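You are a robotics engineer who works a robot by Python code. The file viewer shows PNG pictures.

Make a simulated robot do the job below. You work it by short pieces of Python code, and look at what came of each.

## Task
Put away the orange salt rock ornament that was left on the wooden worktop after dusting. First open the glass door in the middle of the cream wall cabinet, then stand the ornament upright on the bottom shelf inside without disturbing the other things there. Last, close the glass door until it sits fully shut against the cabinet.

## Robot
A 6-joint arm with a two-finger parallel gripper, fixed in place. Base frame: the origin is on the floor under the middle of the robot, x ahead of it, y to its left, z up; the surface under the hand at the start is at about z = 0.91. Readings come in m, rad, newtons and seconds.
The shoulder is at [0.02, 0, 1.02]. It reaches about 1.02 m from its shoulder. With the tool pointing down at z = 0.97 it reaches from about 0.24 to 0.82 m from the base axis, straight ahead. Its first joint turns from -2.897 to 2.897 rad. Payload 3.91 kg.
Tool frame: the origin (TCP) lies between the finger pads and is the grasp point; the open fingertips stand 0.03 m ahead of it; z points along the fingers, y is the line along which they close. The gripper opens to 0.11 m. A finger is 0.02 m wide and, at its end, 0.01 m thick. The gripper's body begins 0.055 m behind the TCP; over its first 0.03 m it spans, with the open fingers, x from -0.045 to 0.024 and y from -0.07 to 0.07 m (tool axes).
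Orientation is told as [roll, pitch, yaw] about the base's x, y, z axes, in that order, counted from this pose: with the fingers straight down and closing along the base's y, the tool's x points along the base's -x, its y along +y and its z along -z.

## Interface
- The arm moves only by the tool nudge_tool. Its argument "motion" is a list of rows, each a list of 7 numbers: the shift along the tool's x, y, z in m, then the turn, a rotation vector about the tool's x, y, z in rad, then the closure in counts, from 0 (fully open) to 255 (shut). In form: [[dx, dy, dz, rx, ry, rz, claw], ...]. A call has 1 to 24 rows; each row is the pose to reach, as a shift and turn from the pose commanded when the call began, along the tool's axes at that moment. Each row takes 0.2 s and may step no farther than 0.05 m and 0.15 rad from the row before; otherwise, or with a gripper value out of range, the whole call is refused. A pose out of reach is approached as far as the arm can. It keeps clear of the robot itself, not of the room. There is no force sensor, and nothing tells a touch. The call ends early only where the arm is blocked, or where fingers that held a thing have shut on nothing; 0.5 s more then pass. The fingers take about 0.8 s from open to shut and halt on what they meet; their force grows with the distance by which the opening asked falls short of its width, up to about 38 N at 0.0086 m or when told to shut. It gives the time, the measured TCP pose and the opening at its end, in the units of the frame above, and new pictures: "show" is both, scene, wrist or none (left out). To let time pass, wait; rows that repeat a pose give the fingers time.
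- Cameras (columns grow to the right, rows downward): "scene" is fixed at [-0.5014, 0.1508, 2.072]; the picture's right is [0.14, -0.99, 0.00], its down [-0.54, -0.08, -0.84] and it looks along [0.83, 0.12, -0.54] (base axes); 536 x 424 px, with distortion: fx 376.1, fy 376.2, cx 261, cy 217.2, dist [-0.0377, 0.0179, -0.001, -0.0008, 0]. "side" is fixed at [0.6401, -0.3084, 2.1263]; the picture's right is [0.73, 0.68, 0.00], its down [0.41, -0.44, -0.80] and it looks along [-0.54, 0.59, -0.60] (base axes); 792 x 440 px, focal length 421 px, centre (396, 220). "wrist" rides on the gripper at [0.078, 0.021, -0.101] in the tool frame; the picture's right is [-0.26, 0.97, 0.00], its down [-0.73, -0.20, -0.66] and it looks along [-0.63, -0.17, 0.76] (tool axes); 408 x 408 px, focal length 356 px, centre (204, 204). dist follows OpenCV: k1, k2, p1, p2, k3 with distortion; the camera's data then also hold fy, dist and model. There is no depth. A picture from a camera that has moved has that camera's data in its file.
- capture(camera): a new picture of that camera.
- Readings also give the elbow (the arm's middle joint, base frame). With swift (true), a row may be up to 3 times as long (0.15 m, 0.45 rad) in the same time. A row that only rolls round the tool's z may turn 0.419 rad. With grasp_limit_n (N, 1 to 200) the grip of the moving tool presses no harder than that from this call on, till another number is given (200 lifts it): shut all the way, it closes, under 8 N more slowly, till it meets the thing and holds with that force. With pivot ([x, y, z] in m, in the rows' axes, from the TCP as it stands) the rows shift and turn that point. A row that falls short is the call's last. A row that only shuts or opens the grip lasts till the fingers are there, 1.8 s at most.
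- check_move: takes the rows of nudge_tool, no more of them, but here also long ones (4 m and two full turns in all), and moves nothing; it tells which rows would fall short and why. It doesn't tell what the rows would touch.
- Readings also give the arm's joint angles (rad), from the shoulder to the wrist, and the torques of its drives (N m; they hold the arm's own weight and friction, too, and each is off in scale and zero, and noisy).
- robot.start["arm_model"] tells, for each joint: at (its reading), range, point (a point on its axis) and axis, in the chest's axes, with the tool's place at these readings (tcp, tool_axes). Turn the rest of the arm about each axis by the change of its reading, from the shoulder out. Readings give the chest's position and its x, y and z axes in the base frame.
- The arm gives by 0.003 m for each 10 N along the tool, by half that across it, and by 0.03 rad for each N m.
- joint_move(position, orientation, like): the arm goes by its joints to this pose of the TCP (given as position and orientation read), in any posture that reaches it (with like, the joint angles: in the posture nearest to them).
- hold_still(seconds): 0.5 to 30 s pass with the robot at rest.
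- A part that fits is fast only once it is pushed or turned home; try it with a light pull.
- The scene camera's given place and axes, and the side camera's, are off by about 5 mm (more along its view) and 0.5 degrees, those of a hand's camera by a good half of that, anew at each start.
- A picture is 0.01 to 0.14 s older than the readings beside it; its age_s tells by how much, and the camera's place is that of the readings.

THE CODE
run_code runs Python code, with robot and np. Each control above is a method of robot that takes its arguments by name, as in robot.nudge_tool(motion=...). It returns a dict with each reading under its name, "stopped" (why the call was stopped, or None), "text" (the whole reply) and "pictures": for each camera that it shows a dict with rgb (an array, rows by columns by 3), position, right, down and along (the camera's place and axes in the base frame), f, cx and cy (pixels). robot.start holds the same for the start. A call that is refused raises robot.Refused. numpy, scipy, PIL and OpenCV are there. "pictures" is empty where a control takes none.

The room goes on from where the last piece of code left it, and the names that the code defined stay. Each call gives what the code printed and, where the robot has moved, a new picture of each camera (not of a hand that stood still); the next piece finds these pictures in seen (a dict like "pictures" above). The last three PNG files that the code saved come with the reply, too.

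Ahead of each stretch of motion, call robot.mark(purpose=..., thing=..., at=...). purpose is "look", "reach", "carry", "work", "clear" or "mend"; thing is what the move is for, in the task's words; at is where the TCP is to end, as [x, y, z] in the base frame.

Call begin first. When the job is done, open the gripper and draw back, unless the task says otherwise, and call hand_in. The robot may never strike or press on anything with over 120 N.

Request:
begin()

```text
The code runs in /workdir/runs/start0.
t: 0.0
position: [0.3273, 0.0019, 1.2768]
orientation: [0.001, -0.003, 0.001]
finger_gap: 0.1101
joint angles: [-0.002, -0.147, 0.0, 1.517, 0.0, 1.77, 0.002]
joint torques: [0.13, -5.31, -0.31, -8.91, 0.15, 0.04, -0.19]
elbow: [-0.0716, 0.0007, 1.4312]
chest position: [-0.0001, -0.0005, 1.0202]
chest axes: [[1.0, 0.0, 0.0], [0.0, 1.0, 0.0], [0.0, 0.0, 1.0]]
at 0 s; pictures: scene, wrist, side
```

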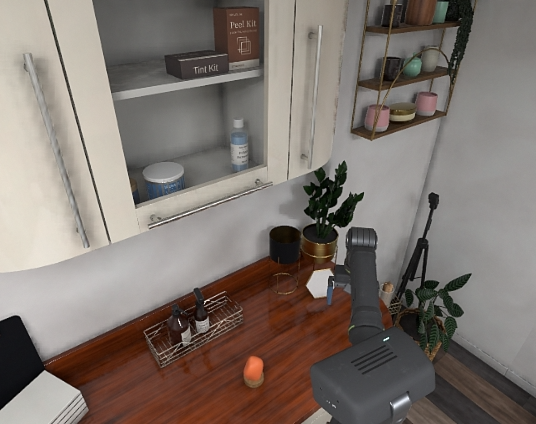

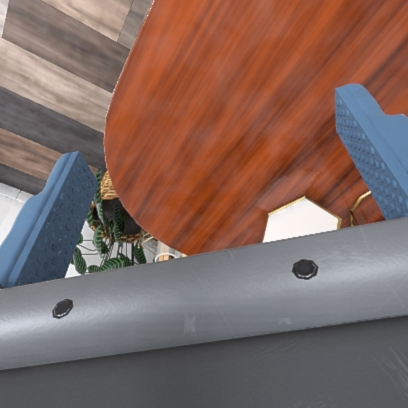

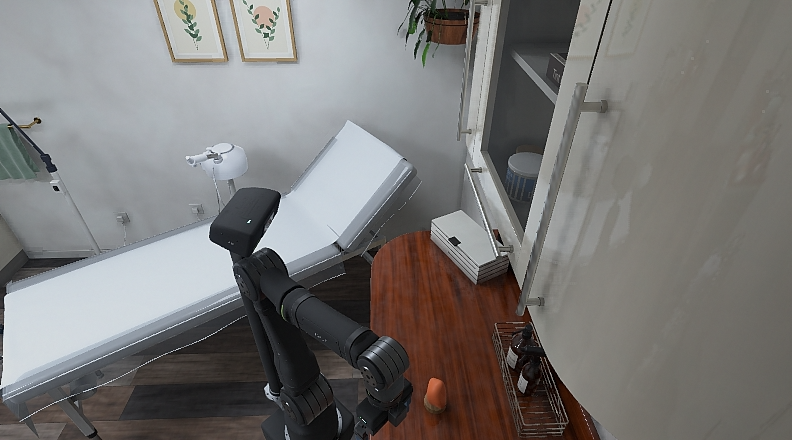

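```python
import json, cv2
from PIL import Image
s=robot.start
for k,v in s.items():
    if k!='pictures': print(k, v)
for k,p in s['pictures'].items():
    print(k,{a:(b if a!='rgb' else b.shape) for a,b in p.items()})
def up(name,img,box=None,sc=3):
    im=Image.fromarray(img)
    if box: im=im.crop(box)
    im=im.resize((int(im.width*sc),int(im.height*sc)),Image.LANCZOS); im.save(name)
up('scene.png',s['pictures']['scene']['rgb'],None,3)
up('side.png',s['pictures']['side']['rgb'],None,2)
```

```text
stopped None
text t: 0.0
position: [0.3273, 0.0019, 1.2768]
orientation: [0.001, -0.003, 0.001]
finger_gap: 0.1101
joint angles: [-0.002, -0.147, 0.0, 1.517, 0.0, 1.77, 0.002]
joint torques: [0.13, -5.31, -0.31, -8.91, 0.15, 0.04, -0.19]
elbow: [-0.0716, 0.0007, 1.4312]
chest position: [-0.0001, -0.0005, 1.0202]
chest axes: [[1.0, 0.0, 0.0], [0.0, 1.0, 0.0], [0.0, 0.0, 1.0]]
t 0.0
position [0.3273, 0.0019, 1.2768]
orientation [0.001, -0.003, 0.001]
finger_gap 0.1101
joint angles [-0.002, -0.147, 0.0, 1.517, 0.0, 1.77, 0.002]
joint torques [0.13, -5.31, -0.31, -8.91, 0.15, 0.04, -0.19]
elbow [-0.0716, 0.0007, 1.4312]
chest position [-0.0001, -0.0005, 1.0202]
chest axes [[1.0, 0.0, 0.0], [0.0, 1.0, 0.0], [0.0, 0.0, 1.0]]
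arm_model {'at': [-0.00105, -0.14661, 0.0, 1.51739, -0.00035, 1.76959, 0.00175], 'range': [[-2.86234, 2.86234], [-1.46608, 2.05949], [0.0, 0.0], [0.03491, 2.6529], [-2.86234, 2.86234], [-2.00713, 2.00713], [-3.00197, 3.00197]], 'point': [[0.02, 0.0, -0.17], [0.02, 0.0, 0.0], [0.0016, 0.0, 0.1246], [-0.071, -0.0001, 0.4111], [0.0604, 0.0, 0.4071], [0.327, 0.0003, 0.4612], [0.3271, 0.0003, 0.3912]], 'axis': [[0.0, 0.0, -1.0], [-0.0011, 1.0, 0.0], [0.0, 0.0, 0.0], [-0.0011, 1.0, 0.0], [0.9801, 0.0011, 0.1986], [-0.001, 1.0, -0.0003], [0.0012, -0.0003, -1.0]], 'slides': [False, False, False, False, False, False, False], 'tcp': [0.3272, 0.0003, 0.2562], 'tool_axes': [[-1.0, 0.0006, -0.0012], [0.0006, 1.0, -0.0003], [0.0012, -0.0003, -1.0]]}
scene {'position': array([-0.5014,  0.1508,  2.072 ]), 'right': array([ 0.1441, -0.9896,  0.    ]), 'down': array([-0.5375, -0.0783, -0.8396]), 'along': array([ 0.8309,  0.121 , -0.5432]), 'f': 376.1, 'cx': 261.0, 'cy': 217.2, 'fy': 376.2, 'dist': array([-0.0377,  0.0179, -0.001 , -0.0008,  0.    ]), 'model': 'radial', 'age_s': 0.033, 'rgb': (424, 536, 3)}
wrist {'position': array([0.2471, 0.0207, 1.3773]), 'right': array([ 2.586e-01,  9.660e-01, -6.000e-04]), 'down': array([ 0.7287, -0.1947,  0.6566]), 'along': array([ 0.6342, -0.1702, -0.7542]), 'f': 355.9, 'cx': 204.0, 'cy': 204.0, 'age_s': 0.042, 'rgb': (408, 408, 3)}
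side {'position': array([ 0.6401, -0.3084,  2.1263]), 'right': array([0.733 , 0.6802, 0.    ]), 'down': array([ 0.4091, -0.4409, -0.7989]), 'along': array([-0.5434,  0.5856, -0.6014]), 'f': 421.0, 'cx': 396.0, 'cy': 220.0, 'age_s': 0.034, 'rgb': (440, 792, 3)}
at 0 s; pictures: scene.png, side.png
```

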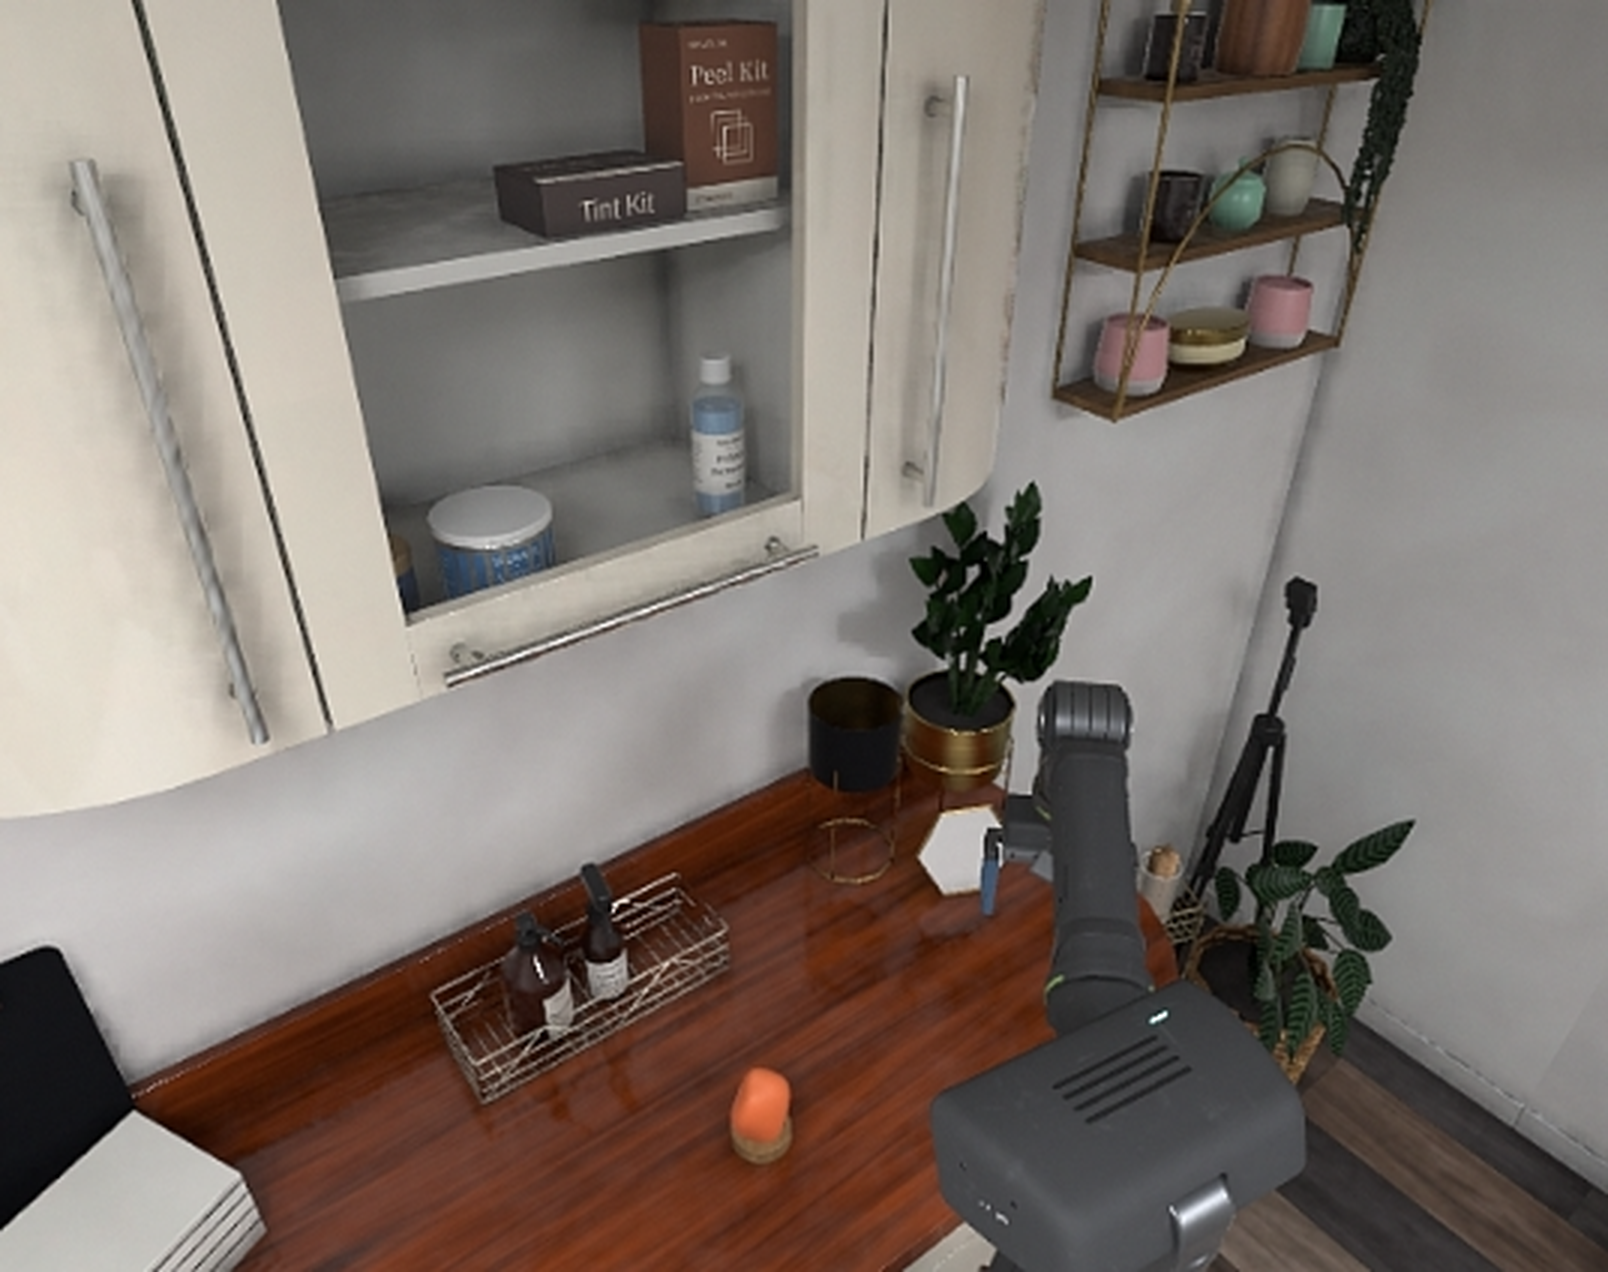

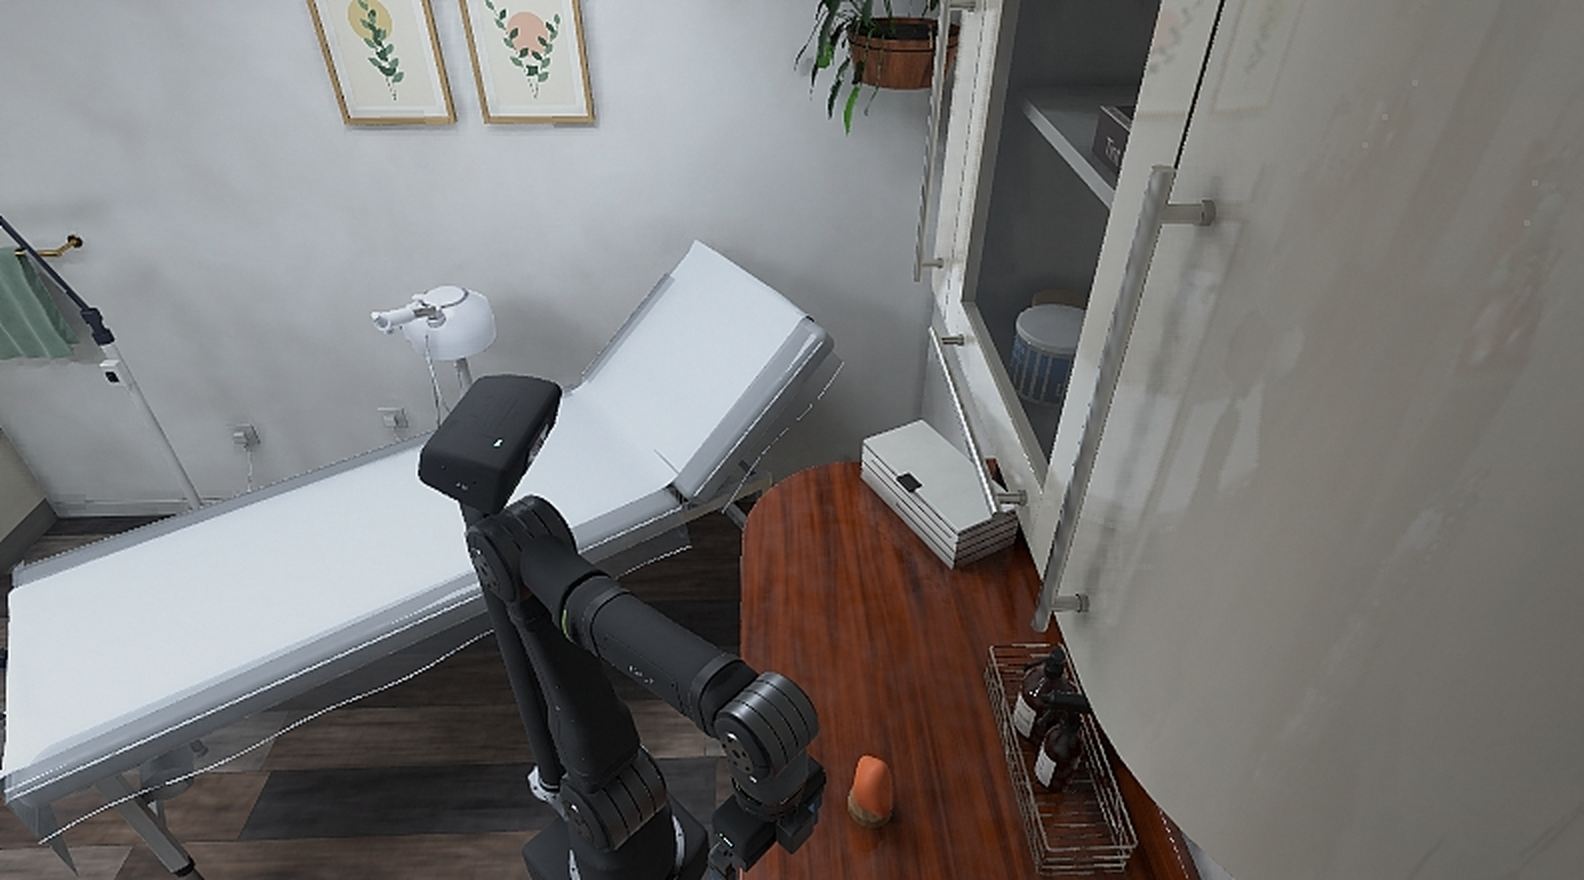

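```python
from PIL import ImageDraw
from scipy.spatial.transform import Rotation as Rot
def ray(p,u,v):
    fx=p['f']; fy=p.get('fy',fx)
    if 'dist' in p:
        K=np.array([[fx,0,p['cx']],[0,fy,p['cy']],[0,0,1]])
        x,y=cv2.undistortPoints(np.array([[[u,v]]],float),K,np.array(p['dist']))[0,0]
    else: x,y=(u-p['cx'])/fx,(v-p['cy'])/fy
    d=x*np.array(p['right'])+y*np.array(p['down'])+np.array(p['along'])
    return np.array(p['position']),d/np.linalg.norm(d)
def proj(p,X):
    X=np.asarray(X,float)-p['position']; z=X@p['along']; x=X@p['right']/z; y=X@p['down']/z
    fx=p['f']; fy=p.get('fy',fx)
    if 'dist' in p:
        k1,k2,p1,p2,k3=p['dist']; r2=x*x+y*y; q=1+k1*r2+k2*r2*r2+k3*r2**3
        x,y=x*q+2*p1*x*y+p2*(r2+2*x*x), y*q+p1*(r2+2*y*y)+2*p2*x*y
    return np.array([fx*x+p['cx'],fy*y+p['cy']]).T
def tri(obs):
    A=np.zeros((3,3));b=np.zeros(3)
    for p,u,v in obs:
        o,d=ray(p,u,v); M=np.eye(3)-np.outer(d,d); A+=M; b+=M@o
    X=np.linalg.solve(A,b)
    return X,[np.round(proj(p,X)-[u,v],1) for p,u,v in obs]
def onplane(p,u,v,n,c):
    o,d=ray(p,u,v); n=np.array(n,float); return o+d*(c-o@n)/(d@n)
def zoom(name,img,box,sc,step=10,pts=None,gamma=None):
    x0,y0,x1,y1=box
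    a=np.asarray(img)
    if gamma: a=(255*(a/255.)**gamma)
    im=Image.fromarray(np.clip(a,0,255).astype(np.uint8)).crop(box).resize(((x1-x0)*sc,(y1-y0)*sc),Image.BICUBIC)
    d=ImageDraw.Draw(im)
    # pixel centre convention: pixel i has centre i+0.5 (continuous coords)
    for x in range((x0//step+1)*step,x1,step):
        X=(x-x0)*sc; d.line([(X,0),(X,8)],fill=(255,255,0)); d.text((X+2,8),str(x),fill=(255,0,0))
        for y in range((y0//step+1)*step,y1,step):
            Y=(y-y0)*sc; d.ellipse([X-1,Y-1,X+1,Y+1],fill=(0,255,255))
    for y in range((y0//step+1)*step,y1,step):
        Y=(y-y0)*sc; d.line([(0,Y),(8,Y)],fill=(255,255,0)); d.text((10,Y-4),str(y),fill=(255,0,0))
    if pts is not None:
        for u,v in pts:
            X=(u-x0)*sc;Y=(v-y0)*sc; d.ellipse([X-2,Y-2,X+2,Y+2],outline=(0,255,0))
    im.save(name)
def avg(cam,n=6):
    L=[]
    for i in range(n):
        r=robot.capture(camera=cam); p=r['pictures'][cam]; L.append(p['rgb'].astype(float))
    p=dict(p); p['rgb']=np.mean(L,0).round().astype(np.uint8); return p
S0=avg('scene'); D0=avg('side')
zoom('a.png',S0['rgb'],(100,150,300,260),8)
zoom('b.png',D0['rgb'],(440,110,570,330),6)
```

```text
at 0 s; pictures: a.png, b.png
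```

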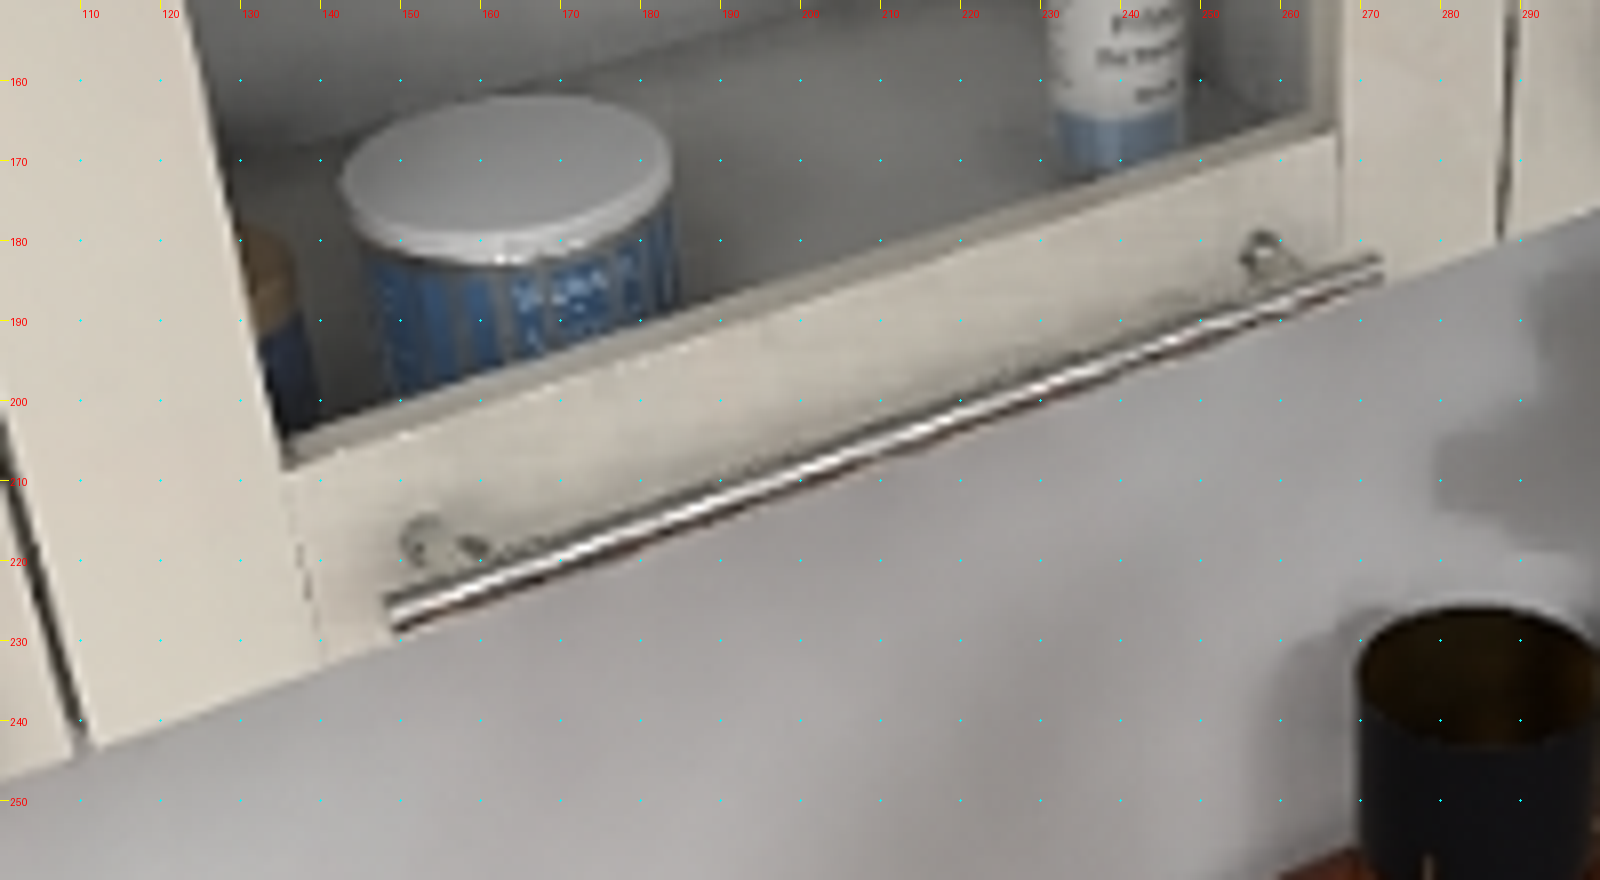

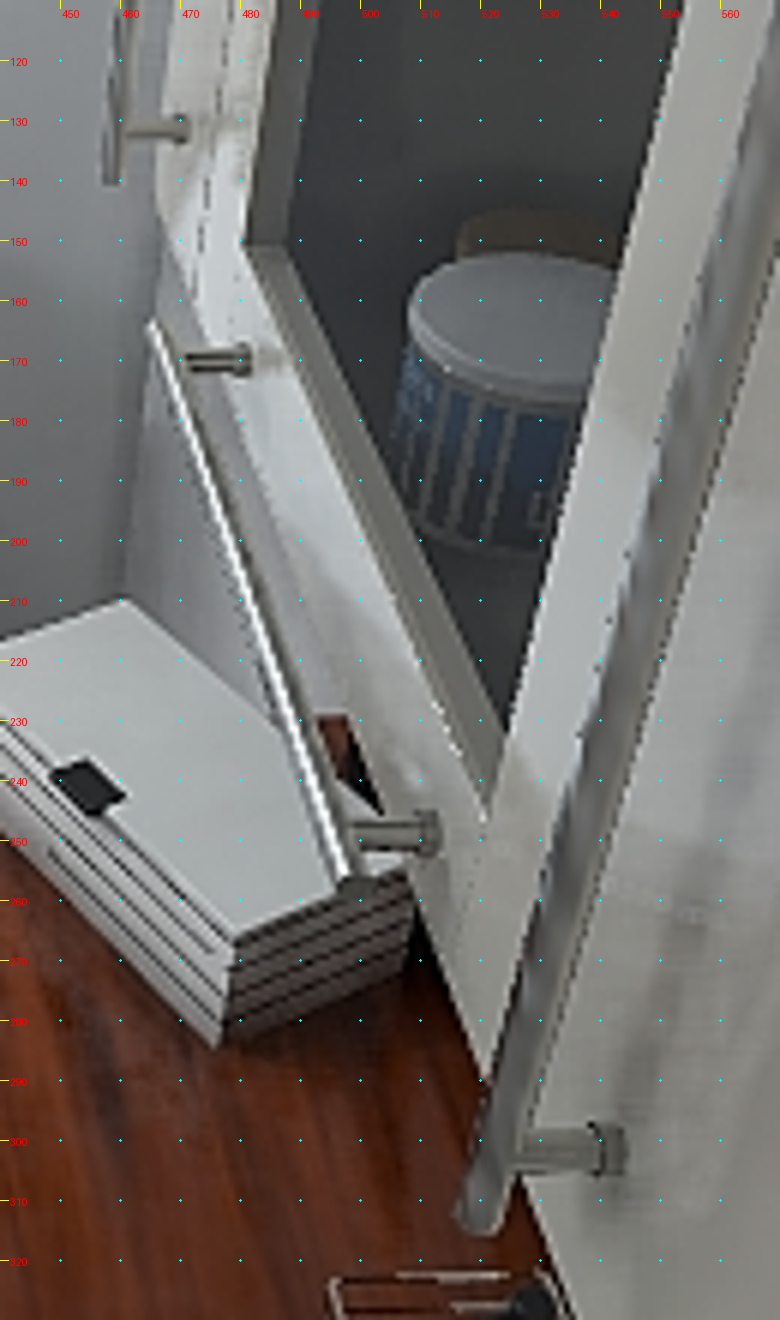

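```python
np.set_printoptions(precision=4,suppress=True,linewidth=150)
pairs={'barL':((148.5,226.7),(465.7,163.7)),'barR':((272.6,183.4),(498.3,257.3)),
'postL':((152.8,217.6),(481,169.8)),'postR':((257.8,181.7),(512.5,248.9)),
'winL':((135.8,208.8),(480.6,150.6)),'winR':((267.2,166.2),(521,247)),
'lhBot':((86.5,246.5),(458.4,140.5)),'rhBot':((309.5,168.5),(519.7,313)),
'rhTop':((320.3,25.7),(581,85)),'rhPostB':((303.5,156.3),(542.5,301.5)),'rhPostT':((311,35),(605,106)),
'lhPostB':((79,230),(470.7,131.3)),
}
P={}
for k,(a,b) in pairs.items():
    P[k],e=tri([(S0,*a),(D0,*b)]); print(k,P[k],e)
print(np.linalg.norm(P['barL']-P['barR']))
for a,b in (('barL','barR'),('postL','postR'),('winL','winR'),('lhBot','rhBot')):
    d=P[a]-P[b]; print(np.degrees(np.arctan2(d[1],d[0])),np.linalg.norm(d))
zoom('a.png',S0['rgb'],(225,340,285,400),14,5)
zoom('b.png',D0['rgb'],(405,365,465,425),14,5)
```

```text
barL [0.1367 0.4927 1.605 ] [array([0.5, 0.6]), array([ 0.4, -0.6])]
barR [0.3837 0.2477 1.6026] [array([0.3, 0.3]), array([ 0.4, -0.4])]
postL [0.1783 0.4999 1.6012] [array([0.6, 0.7]), array([ 0.5, -0.7])]
postR [0.39   0.2885 1.6012] [array([0.3, 0.4]), array([ 0.5, -0.5])]
winL [0.1556 0.5245 1.6366] [array([0.6, 0.8]), array([ 0.5, -0.7])]
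winR [0.4149 0.2658 1.6359] [array([0.6, 0.7]), array([ 0.9, -1. ])]
lhBot [0.0463 0.5874 1.606 ] [array([1.1, 1.4]), array([ 0.8, -1.1])]
rhBot [0.4814 0.1533 1.6065] [array([0.4, 0.4]), array([ 0.7, -0.6])]
rhTop [0.4818 0.1533 1.9727] [array([0.2, 0.8]), array([ 0.8, -1.6])]
rhPostB [0.5038 0.1734 1.6333] [array([0.2, 0.2]), array([ 0.5, -0.4])]
rhPostT [0.506  0.1742 1.9496] [array([0.2, 0.6]), array([ 0.7, -1.3])]
lhPostB [0.0673 0.61   1.6313] [array([0.7, 0.9]), array([ 0.5, -0.8])]
0.347899364694499
135.22823343717525 0.347899364694499
135.03475261539094 0.299158455485383
135.06524753669262 0.3662757990505583
135.06711482920815 0.614630880538398
at 0 s; pictures: a.png, b.png
```

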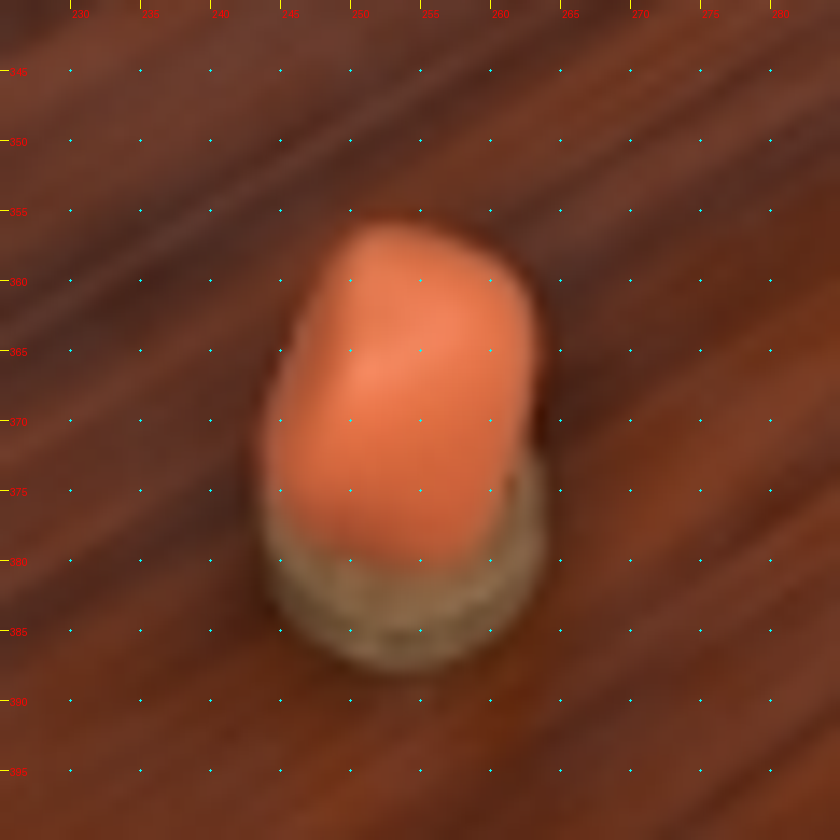

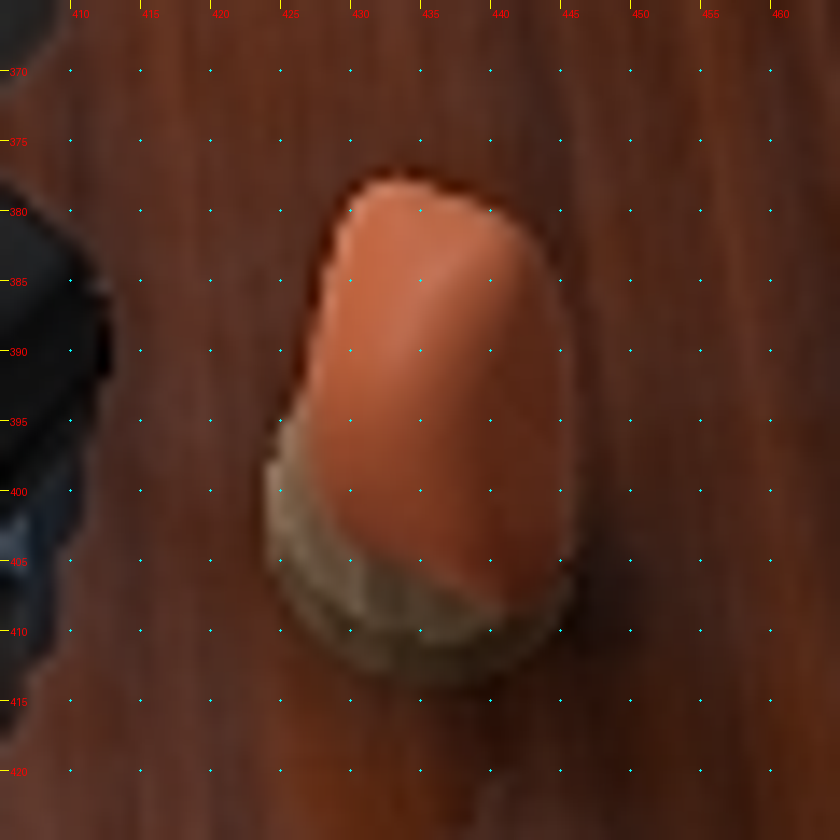

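```python
c45=np.sqrt(.5)
C=np.array([[c45,-c45,0],[c45,c45,0],[0,0,1]])  # columns a,b,z
A_,B_,Z_=C.T
toC=lambda X: np.asarray(X)@C
toB=lambda X: np.asarray(X)@C.T
for k in P: print(k,toC(P[k]))
for k,(u,v) in {'doorBL':(111.5,243.7),'doorBR':(287,180.3),'doorTL':(47,0),'doorTR':(295,0),'winTL':(93,0),'winTR':(269,0)}.items():
    print(k,toC(onplane(S0,u,v,A_,0.4805)))
for k,(a,b) in {'ornbase':((253.9,379.5),(434.8,404.2)),'orntop':((255,361),(435.5,383)),'led':((386,339.3),(249,221)),'jarlid':((163.5,170.3),(531,162.5))}.items():
    X,e=tri([(S0,*a),(D0,*b)]); print(k,X,toC(X),e)
am=s['arm_model']; Q0=np.array(am['at']); RNG=np.array(am['range']); PT=np.array(am['point']); AX=np.array(am['axis']); CH=np.array([0,0,1.02])
T0=np.array(am['tcp']); R0=np.array(am['tool_axes']).T
def fk(q,full=False):
    R=np.eye(3); t=np.zeros(3); pts=[]
    for i in range(7):
        pts.append(R@PT[i]+t+CH)
        if i==2: continue
        Ri=Rot.from_rotvec(AX[i]/np.linalg.norm(AX[i])*(q[i]-Q0[i])).as_matrix()
        t=t+R@(PT[i]-Ri@PT[i]); R=R@Ri
    p=R@T0+t+CH
    return (p,R@R0,np.array(pts)) if full else (p,R@R0)
from scipy.optimize import least_squares
IDX=[0,1,3,4,5,6]
def ik(p,R,q0):
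    def f(x):
        q=np.zeros(7); q[IDX]=x; pp,RR=fk(q)
        return np.r_[pp-p,0.3*Rot.from_matrix(RR@R.T).as_rotvec()]
    x0=np.clip(np.array(q0)[IDX],RNG[IDX,0]+1e-4,RNG[IDX,1]-1e-4)
    r=least_squares(f,x0,bounds=(RNG[IDX,0],RNG[IDX,1]))
    q=np.zeros(7); q[IDX]=r.x; return q,np.linalg.norm(r.fun)
RD=np.diag([-1.,1,-1])
def o2R(o): return Rot.from_euler('xyz',o).as_matrix()@RD
def R2o(R): return Rot.from_matrix(R@RD.T).as_euler('xyz')
print(fk(s['joint angles']), o2R(s['orientation']))
zoom('a.png',S0['rgb'],(30,0,350,250),5,20,gamma=0.8)
zoom('b.png',D0['rgb'],(190,170,470,440),5,20,gamma=0.6)
zoom('c.png',D0['rgb'],(440,0,660,200),6,20,gamma=0.7)
```

```text
barL [0.4451 0.2517 1.605 ]
barR [ 0.4465 -0.0962  1.6026]
postL [0.4795 0.2274 1.6012]
postR [ 0.4797 -0.0718  1.6012]
winL [0.4808 0.2609 1.6366]
winR [ 0.4813 -0.1054  1.6359]
lhBot [0.4481 0.3826 1.606 ]
rhBot [ 0.4488 -0.232   1.6065]
rhTop [ 0.4491 -0.2323  1.9727]
rhPostB [ 0.4789 -0.2336  1.6333]
rhPostT [ 0.481  -0.2347  1.9496]
lhPostB [0.4789 0.3837 1.6313]
doorBL [0.4805 0.33   1.5736]
doorBR [ 0.4805 -0.1752  1.5743]
doorTL [0.4805 0.3299 2.0425]
doorTR [ 0.4805 -0.1775  2.027 ]
winTL [0.4805 0.261  2.0402]
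winTR [ 0.4805 -0.1037  2.0289]
ornbase [0.2599 0.2819 0.9046] [0.3831 0.0155 0.9046] [array([1.2, 0.9]), array([ 1.4, -0.9])]
orntop [0.2551 0.2782 1.0159] [0.3772 0.0163 1.0159] [array([0.7, 0.5]), array([ 0.8, -0.6])]
led [-0.0805  0.0071  1.5813] [-0.052   0.0619  1.5813] [array([1.2, 0.5]), array([ 0.9, -0.3])]
jarlid [0.2964 0.5092 1.6633] [0.5697 0.1504 1.6633] [array([0.6, 0.9]), array([ 0.7, -1. ])]
(array([0.3271, 0.0007, 1.2765]), array([[-1.    , -0.0002,  0.0016],
       [-0.0002,  1.    ,  0.    ],
       [-0.0016,  0.    , -1.    ]])) [[-1.    -0.001  0.003]
 [-0.001  1.     0.001]
 [-0.003  0.001 -1.   ]]
at 0 s; pictures: a.png, b.png, c.png
```

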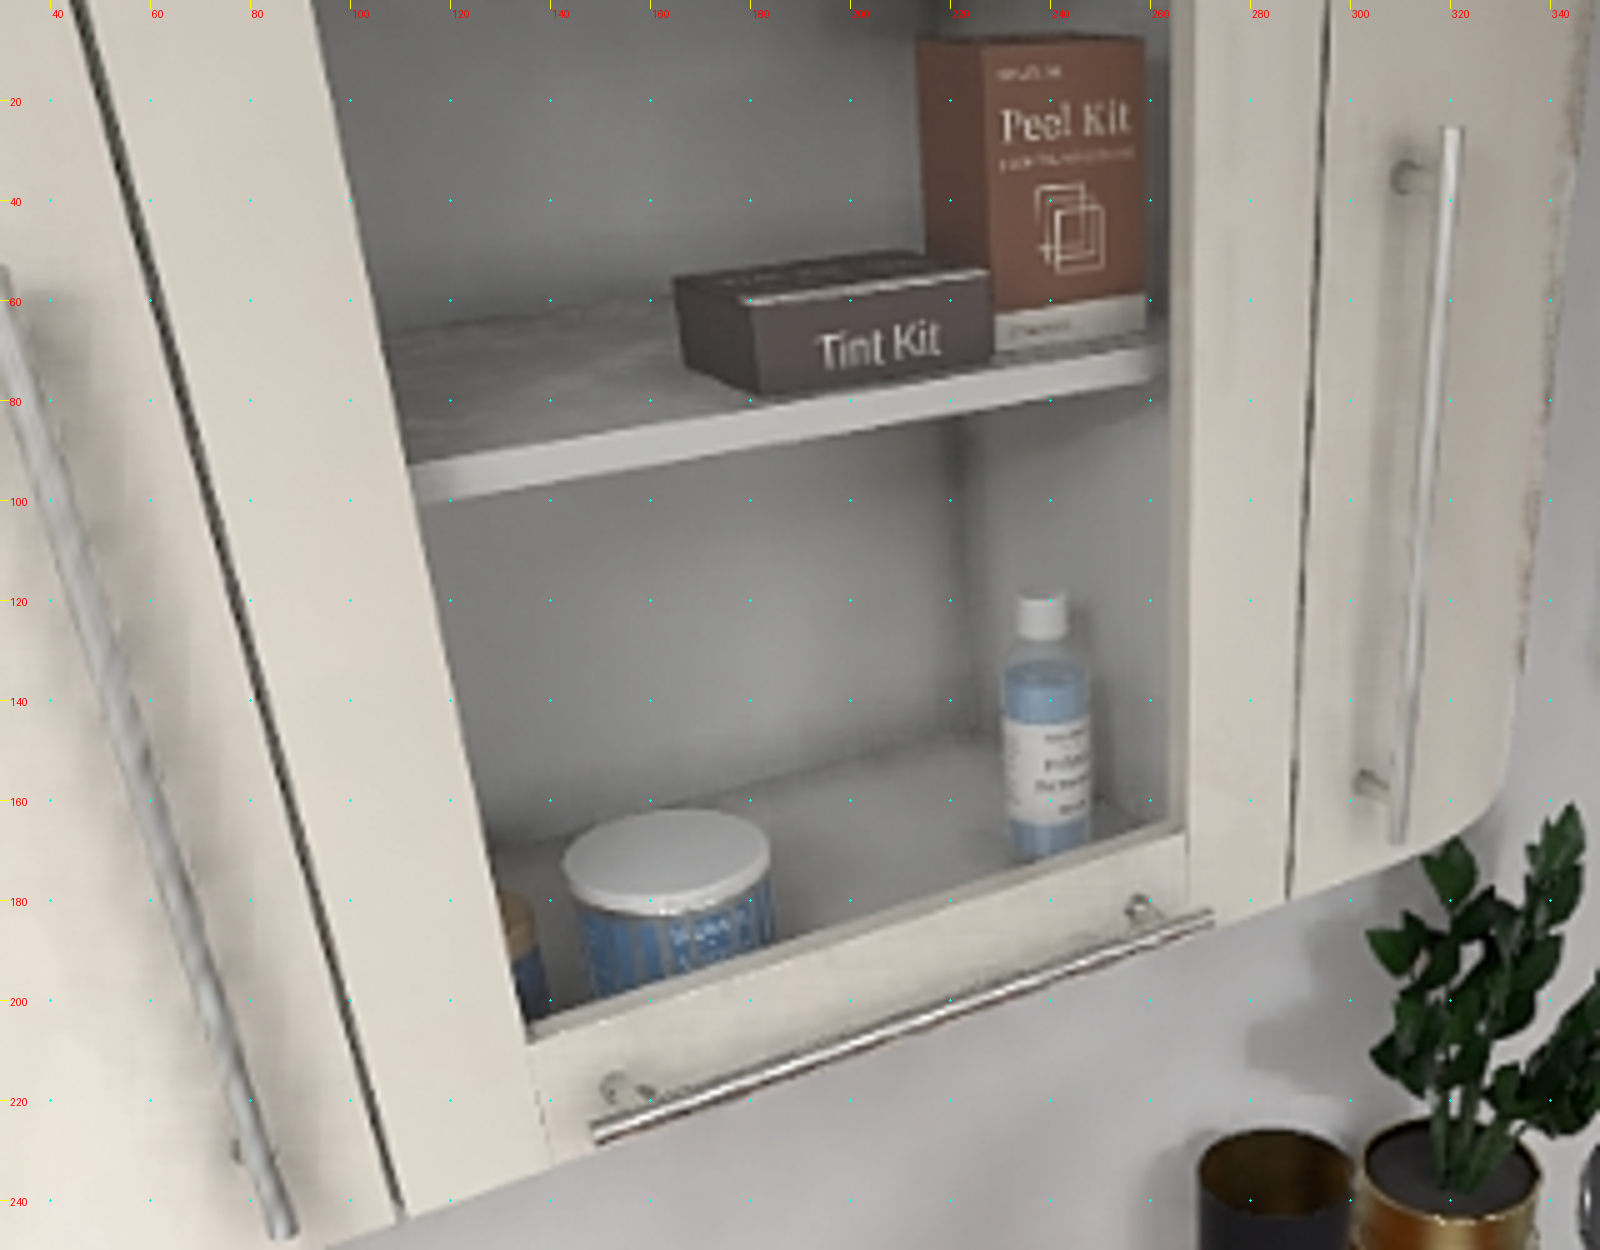

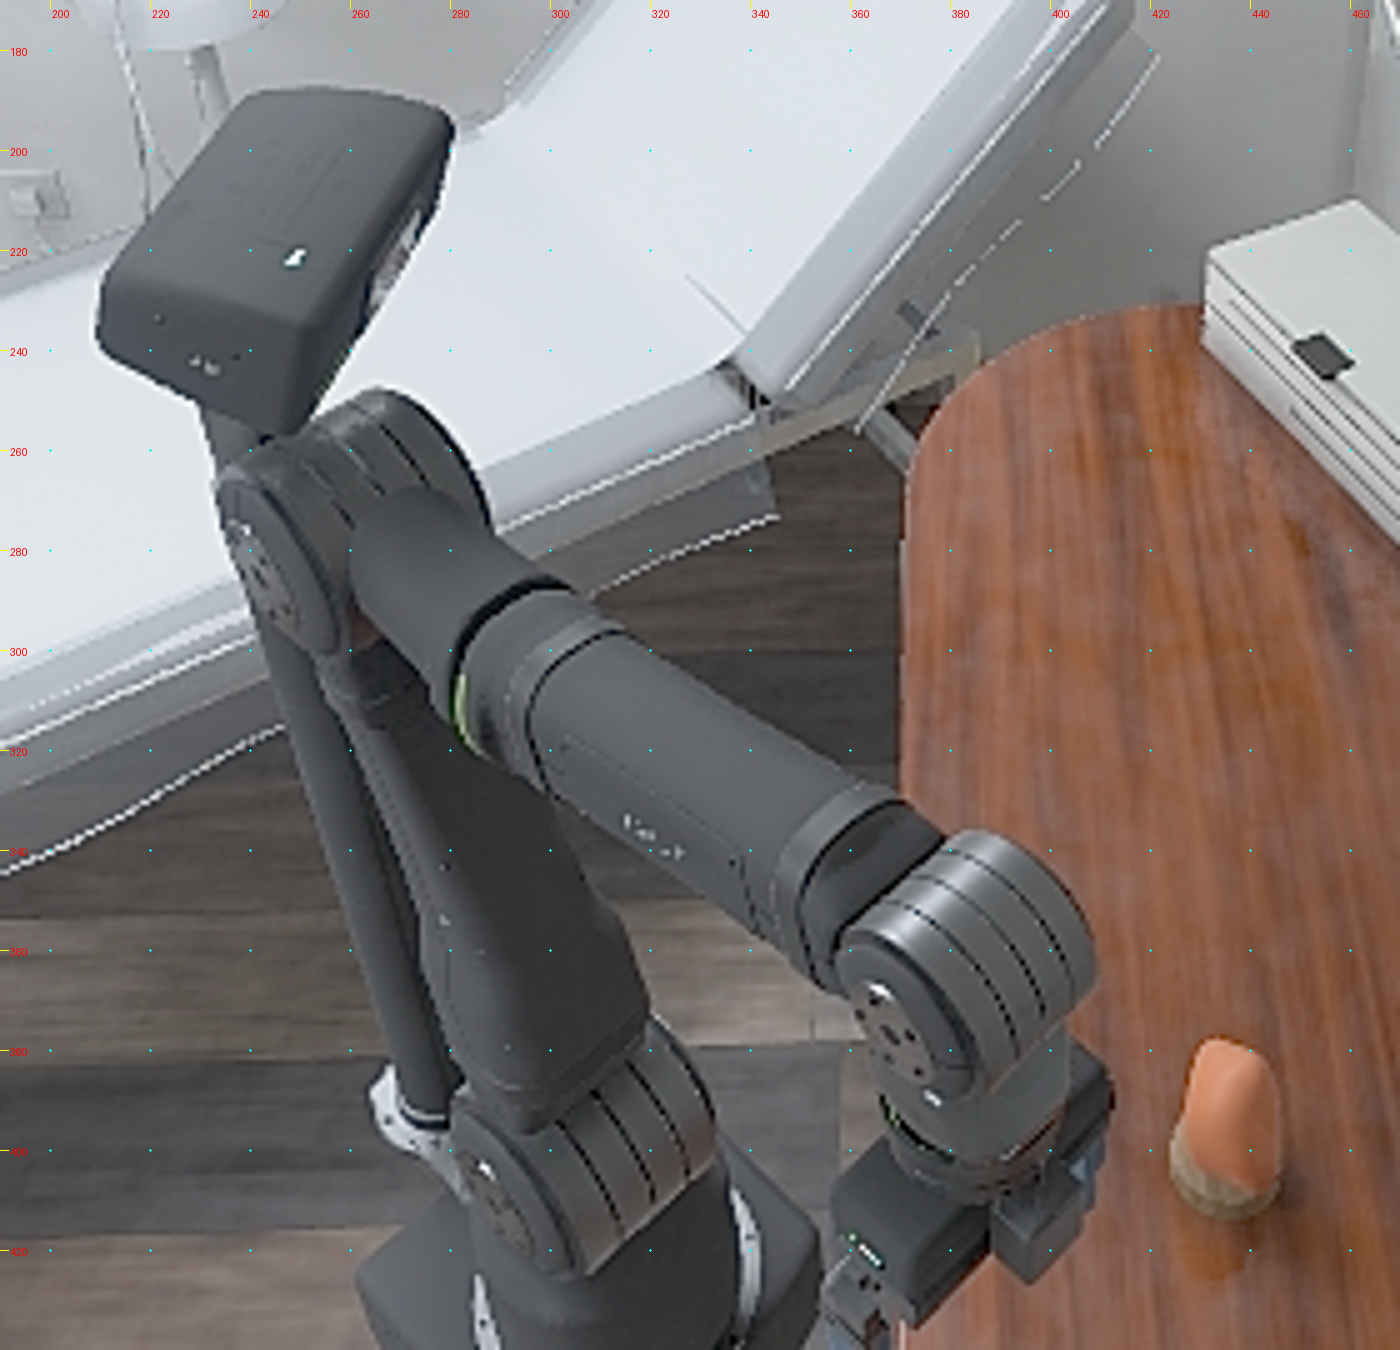

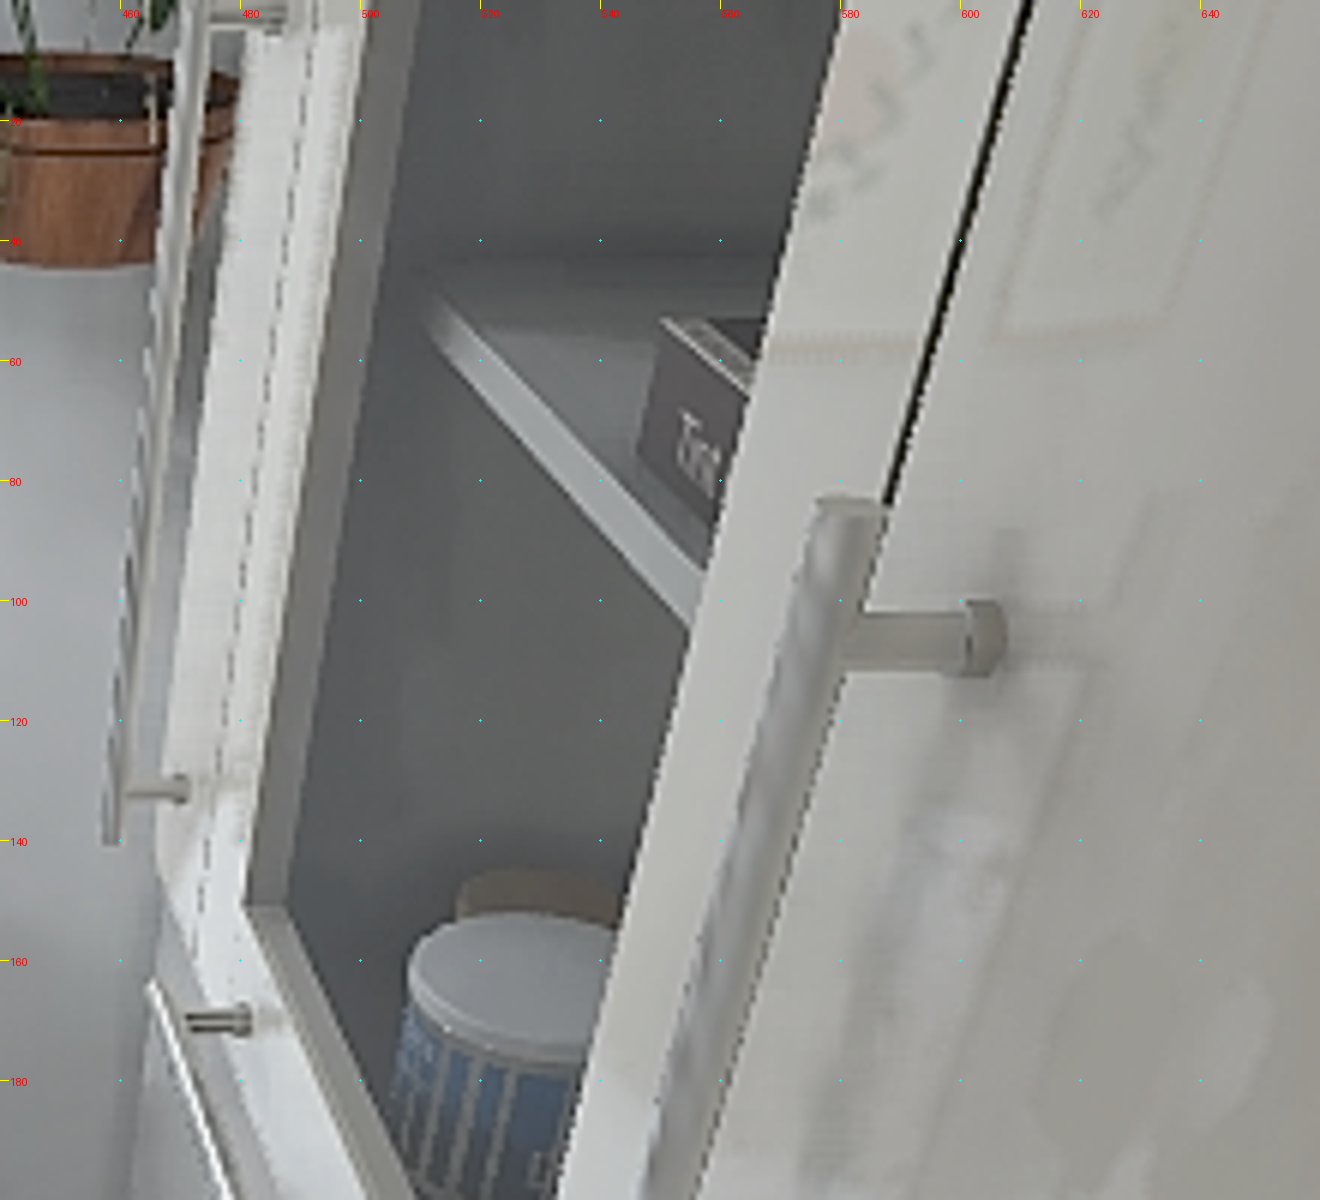

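```python
# head corners
for k,(u,v) in {'FL':(313,366),'FR':(396,328),'BR':(432,368),'BL':(352,405)}.items():
    X=onplane(S0,u,v,Z_,1.575); print(k,X,toC(X))
for k,(u,v) in {'FL':(279,193),'FR':(252,235),'BR':(212,225),'BL':(240,189)}.items():
    X=onplane(D0,u,v,Z_,1.575); print(k,X,toC(X))
print('mast',onplane(D0,275,392,[0,1,0],0),onplane(D0,236,256,[0,1,0],0),onplane(D0,252,320,[0,1,0],0))
# shelf edge: line along b
def lineb(obs):
    M=[];r=[]
    for p,u,v in obs:
        o,d=ray(p,u,v); o=toC(o); d=toC(d); n=np.array([d[2],-d[0]]); n/=np.linalg.norm(n); M.append(n); r.append(n@o[[0,2]])
    return np.linalg.lstsq(np.array(M),np.array(r),rcond=None)[0]
print('shelf top edge',lineb([(S0,112,93),(S0,258,69),(D0,514,51),(D0,557,95)]),'bottom',lineb([(S0,113,100.5),(S0,258,76),(D0,512,57),(D0,555,105)]))
W0=s['pictures']['wrist']; Rs=o2R(s['orientation']); ps=np.array(s['position'])
WC={k:Rs.T@W0[k] for k in ('right','down','along')}; WC['position']=Rs.T@(W0['position']-ps); print(WC)
def wcam(p,R):
    d={k:R@WC[k] for k in ('right','down','along')}; d.update(position=p+R@WC['position'],f=355.9,cx=204.,cy=204.); return d
def toolR(yaw,pitch,roll):
    # cabinet frame: yaw left of +a, pitch up, roll about tool z (0: camera below)
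    base=np.array([[0,0,1],[0,1,0],[-1,0,0.]])
    return C@Rot.from_euler('z',yaw,degrees=True).as_matrix()@Rot.from_euler('y',-pitch,degrees=True).as_matrix()@base@Rot.from_euler('z',roll,degrees=True).as_matrix()
print(toolR(-45,-90,0)); print(C.T@toolR(0,0,-90))
def wire(cam,img=None,sc=2,segs=None):
    im=Image.fromarray(img if img is not None else W0['rgb']); im=im.resize((im.width*sc,im.height*sc),Image.BICUBIC); d=ImageDraw.Draw(im)
    for a,b in segs:
        X=toB(np.linspace(a,b,40)); ok=(X-cam['position'])@cam['along']>0.02
        uv=proj(cam,X[ok])*sc
        if len(uv)>1: d.line([tuple(x) for x in uv],fill=(0,255,0),width=1)
    return im
def rect(a,b0,b1,z0,z1): 
    c=[(a,b0,z0),(a,b1,z0),(a,b1,z1),(a,b0,z1)]; return [(c[i],c[(i+1)%4]) for i in range(4)]
segs=rect(.48,-.177,.33,1.574,2.18)+rect(.48,-.105,.261,1.636,2.11)+[((.446,-.096,1.603),(.446,.252,1.603))]
ims=[]
for w,ypr in [((0.22,-0.16,1.52),(-10,5,-20)),((0.22,-0.16,1.52),(0,10,-35)),((0.2,-0.14,1.52),(0,15,-35)),((0.2,-0.14,1.52),(0,20,-50))]:
    R=toolR(*ypr); p=toB(w)+0.205*R[:,2]; q,e=ik(p,R,Q0); print(toC(p),q,e,fk(q,True)[2][3])
    ims.append(np.array(wire(wcam(p,R),sc=1,segs=segs)))
Image.fromarray(np.hstack(ims)).save('a.png')
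```

```text
FL [-0.1409  0.1235  1.575 ] [-0.0123  0.187   1.575 ]
FR [-0.048  -0.0127  1.575 ] [-0.0429  0.025   1.575 ]
BR [-0.12   -0.0555  1.575 ] [-0.1241  0.0457  1.575 ]
BL [-0.196   0.0681  1.575 ] [-0.0904  0.1867  1.575 ]
FL [-0.1348  0.1173  1.575 ] [-0.0124  0.1783  1.575 ]
FR [-0.0422 -0.0132  1.575 ] [-0.0392  0.0205  1.575 ]
BR [-0.135  -0.0529  1.575 ] [-0.1329  0.058   1.575 ]
BL [-0.2186  0.0635  1.575 ] [-0.1097  0.1995  1.575 ]
mast [-0.222   0.      0.7636] [-0.1986  0.      1.4126] [-0.2258  0.      1.1433]
shelf top edge [0.5133 1.8823] bottom [0.5137 1.867 ]
{'right': array([-0.2596,  0.9657,  0.0023]), 'down': array([-0.7305, -0.1948, -0.6546]), 'along': array([-0.6318, -0.1716,  0.7559]), 'position': array([ 0.0799,  0.019 , -0.1007])}
[[-1.  0.  0.]
 [ 0.  1. -0.]
 [-0.  0. -1.]]
[[ 0. -0.  1.]
 [-1.  0. -0.]
 [-0. -1.  0.]]
[ 0.4211 -0.1955  1.5379] [-0.1693 -0.2572  0.      1.4973  1.1127  0.4946 -1.368 ] 7.109989718591186e-11 [-0.1139 -0.0229  1.4186]
[ 0.4219 -0.16    1.5556] [-0.1694 -0.2572  0.      1.4972  1.4024  0.6153 -1.854 ] 6.417827997756997e-09 [-0.1139 -0.0229  1.4185]
[ 0.398  -0.14    1.5731] [-0.1906 -0.3212  0.      1.5367  1.5051  0.5733 -1.9301] 1.0097338503099332e-10 [-0.1381 -0.0305  1.409 ]
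[ 0.3926 -0.14    1.5901] [-0.1907 -0.3213  0.      1.5367  1.6653  0.5572 -2.3273] 1.3420835815548185e-08 [-0.1381 -0.0305  1.409 ]
at 0 s; pictures: a.png
```

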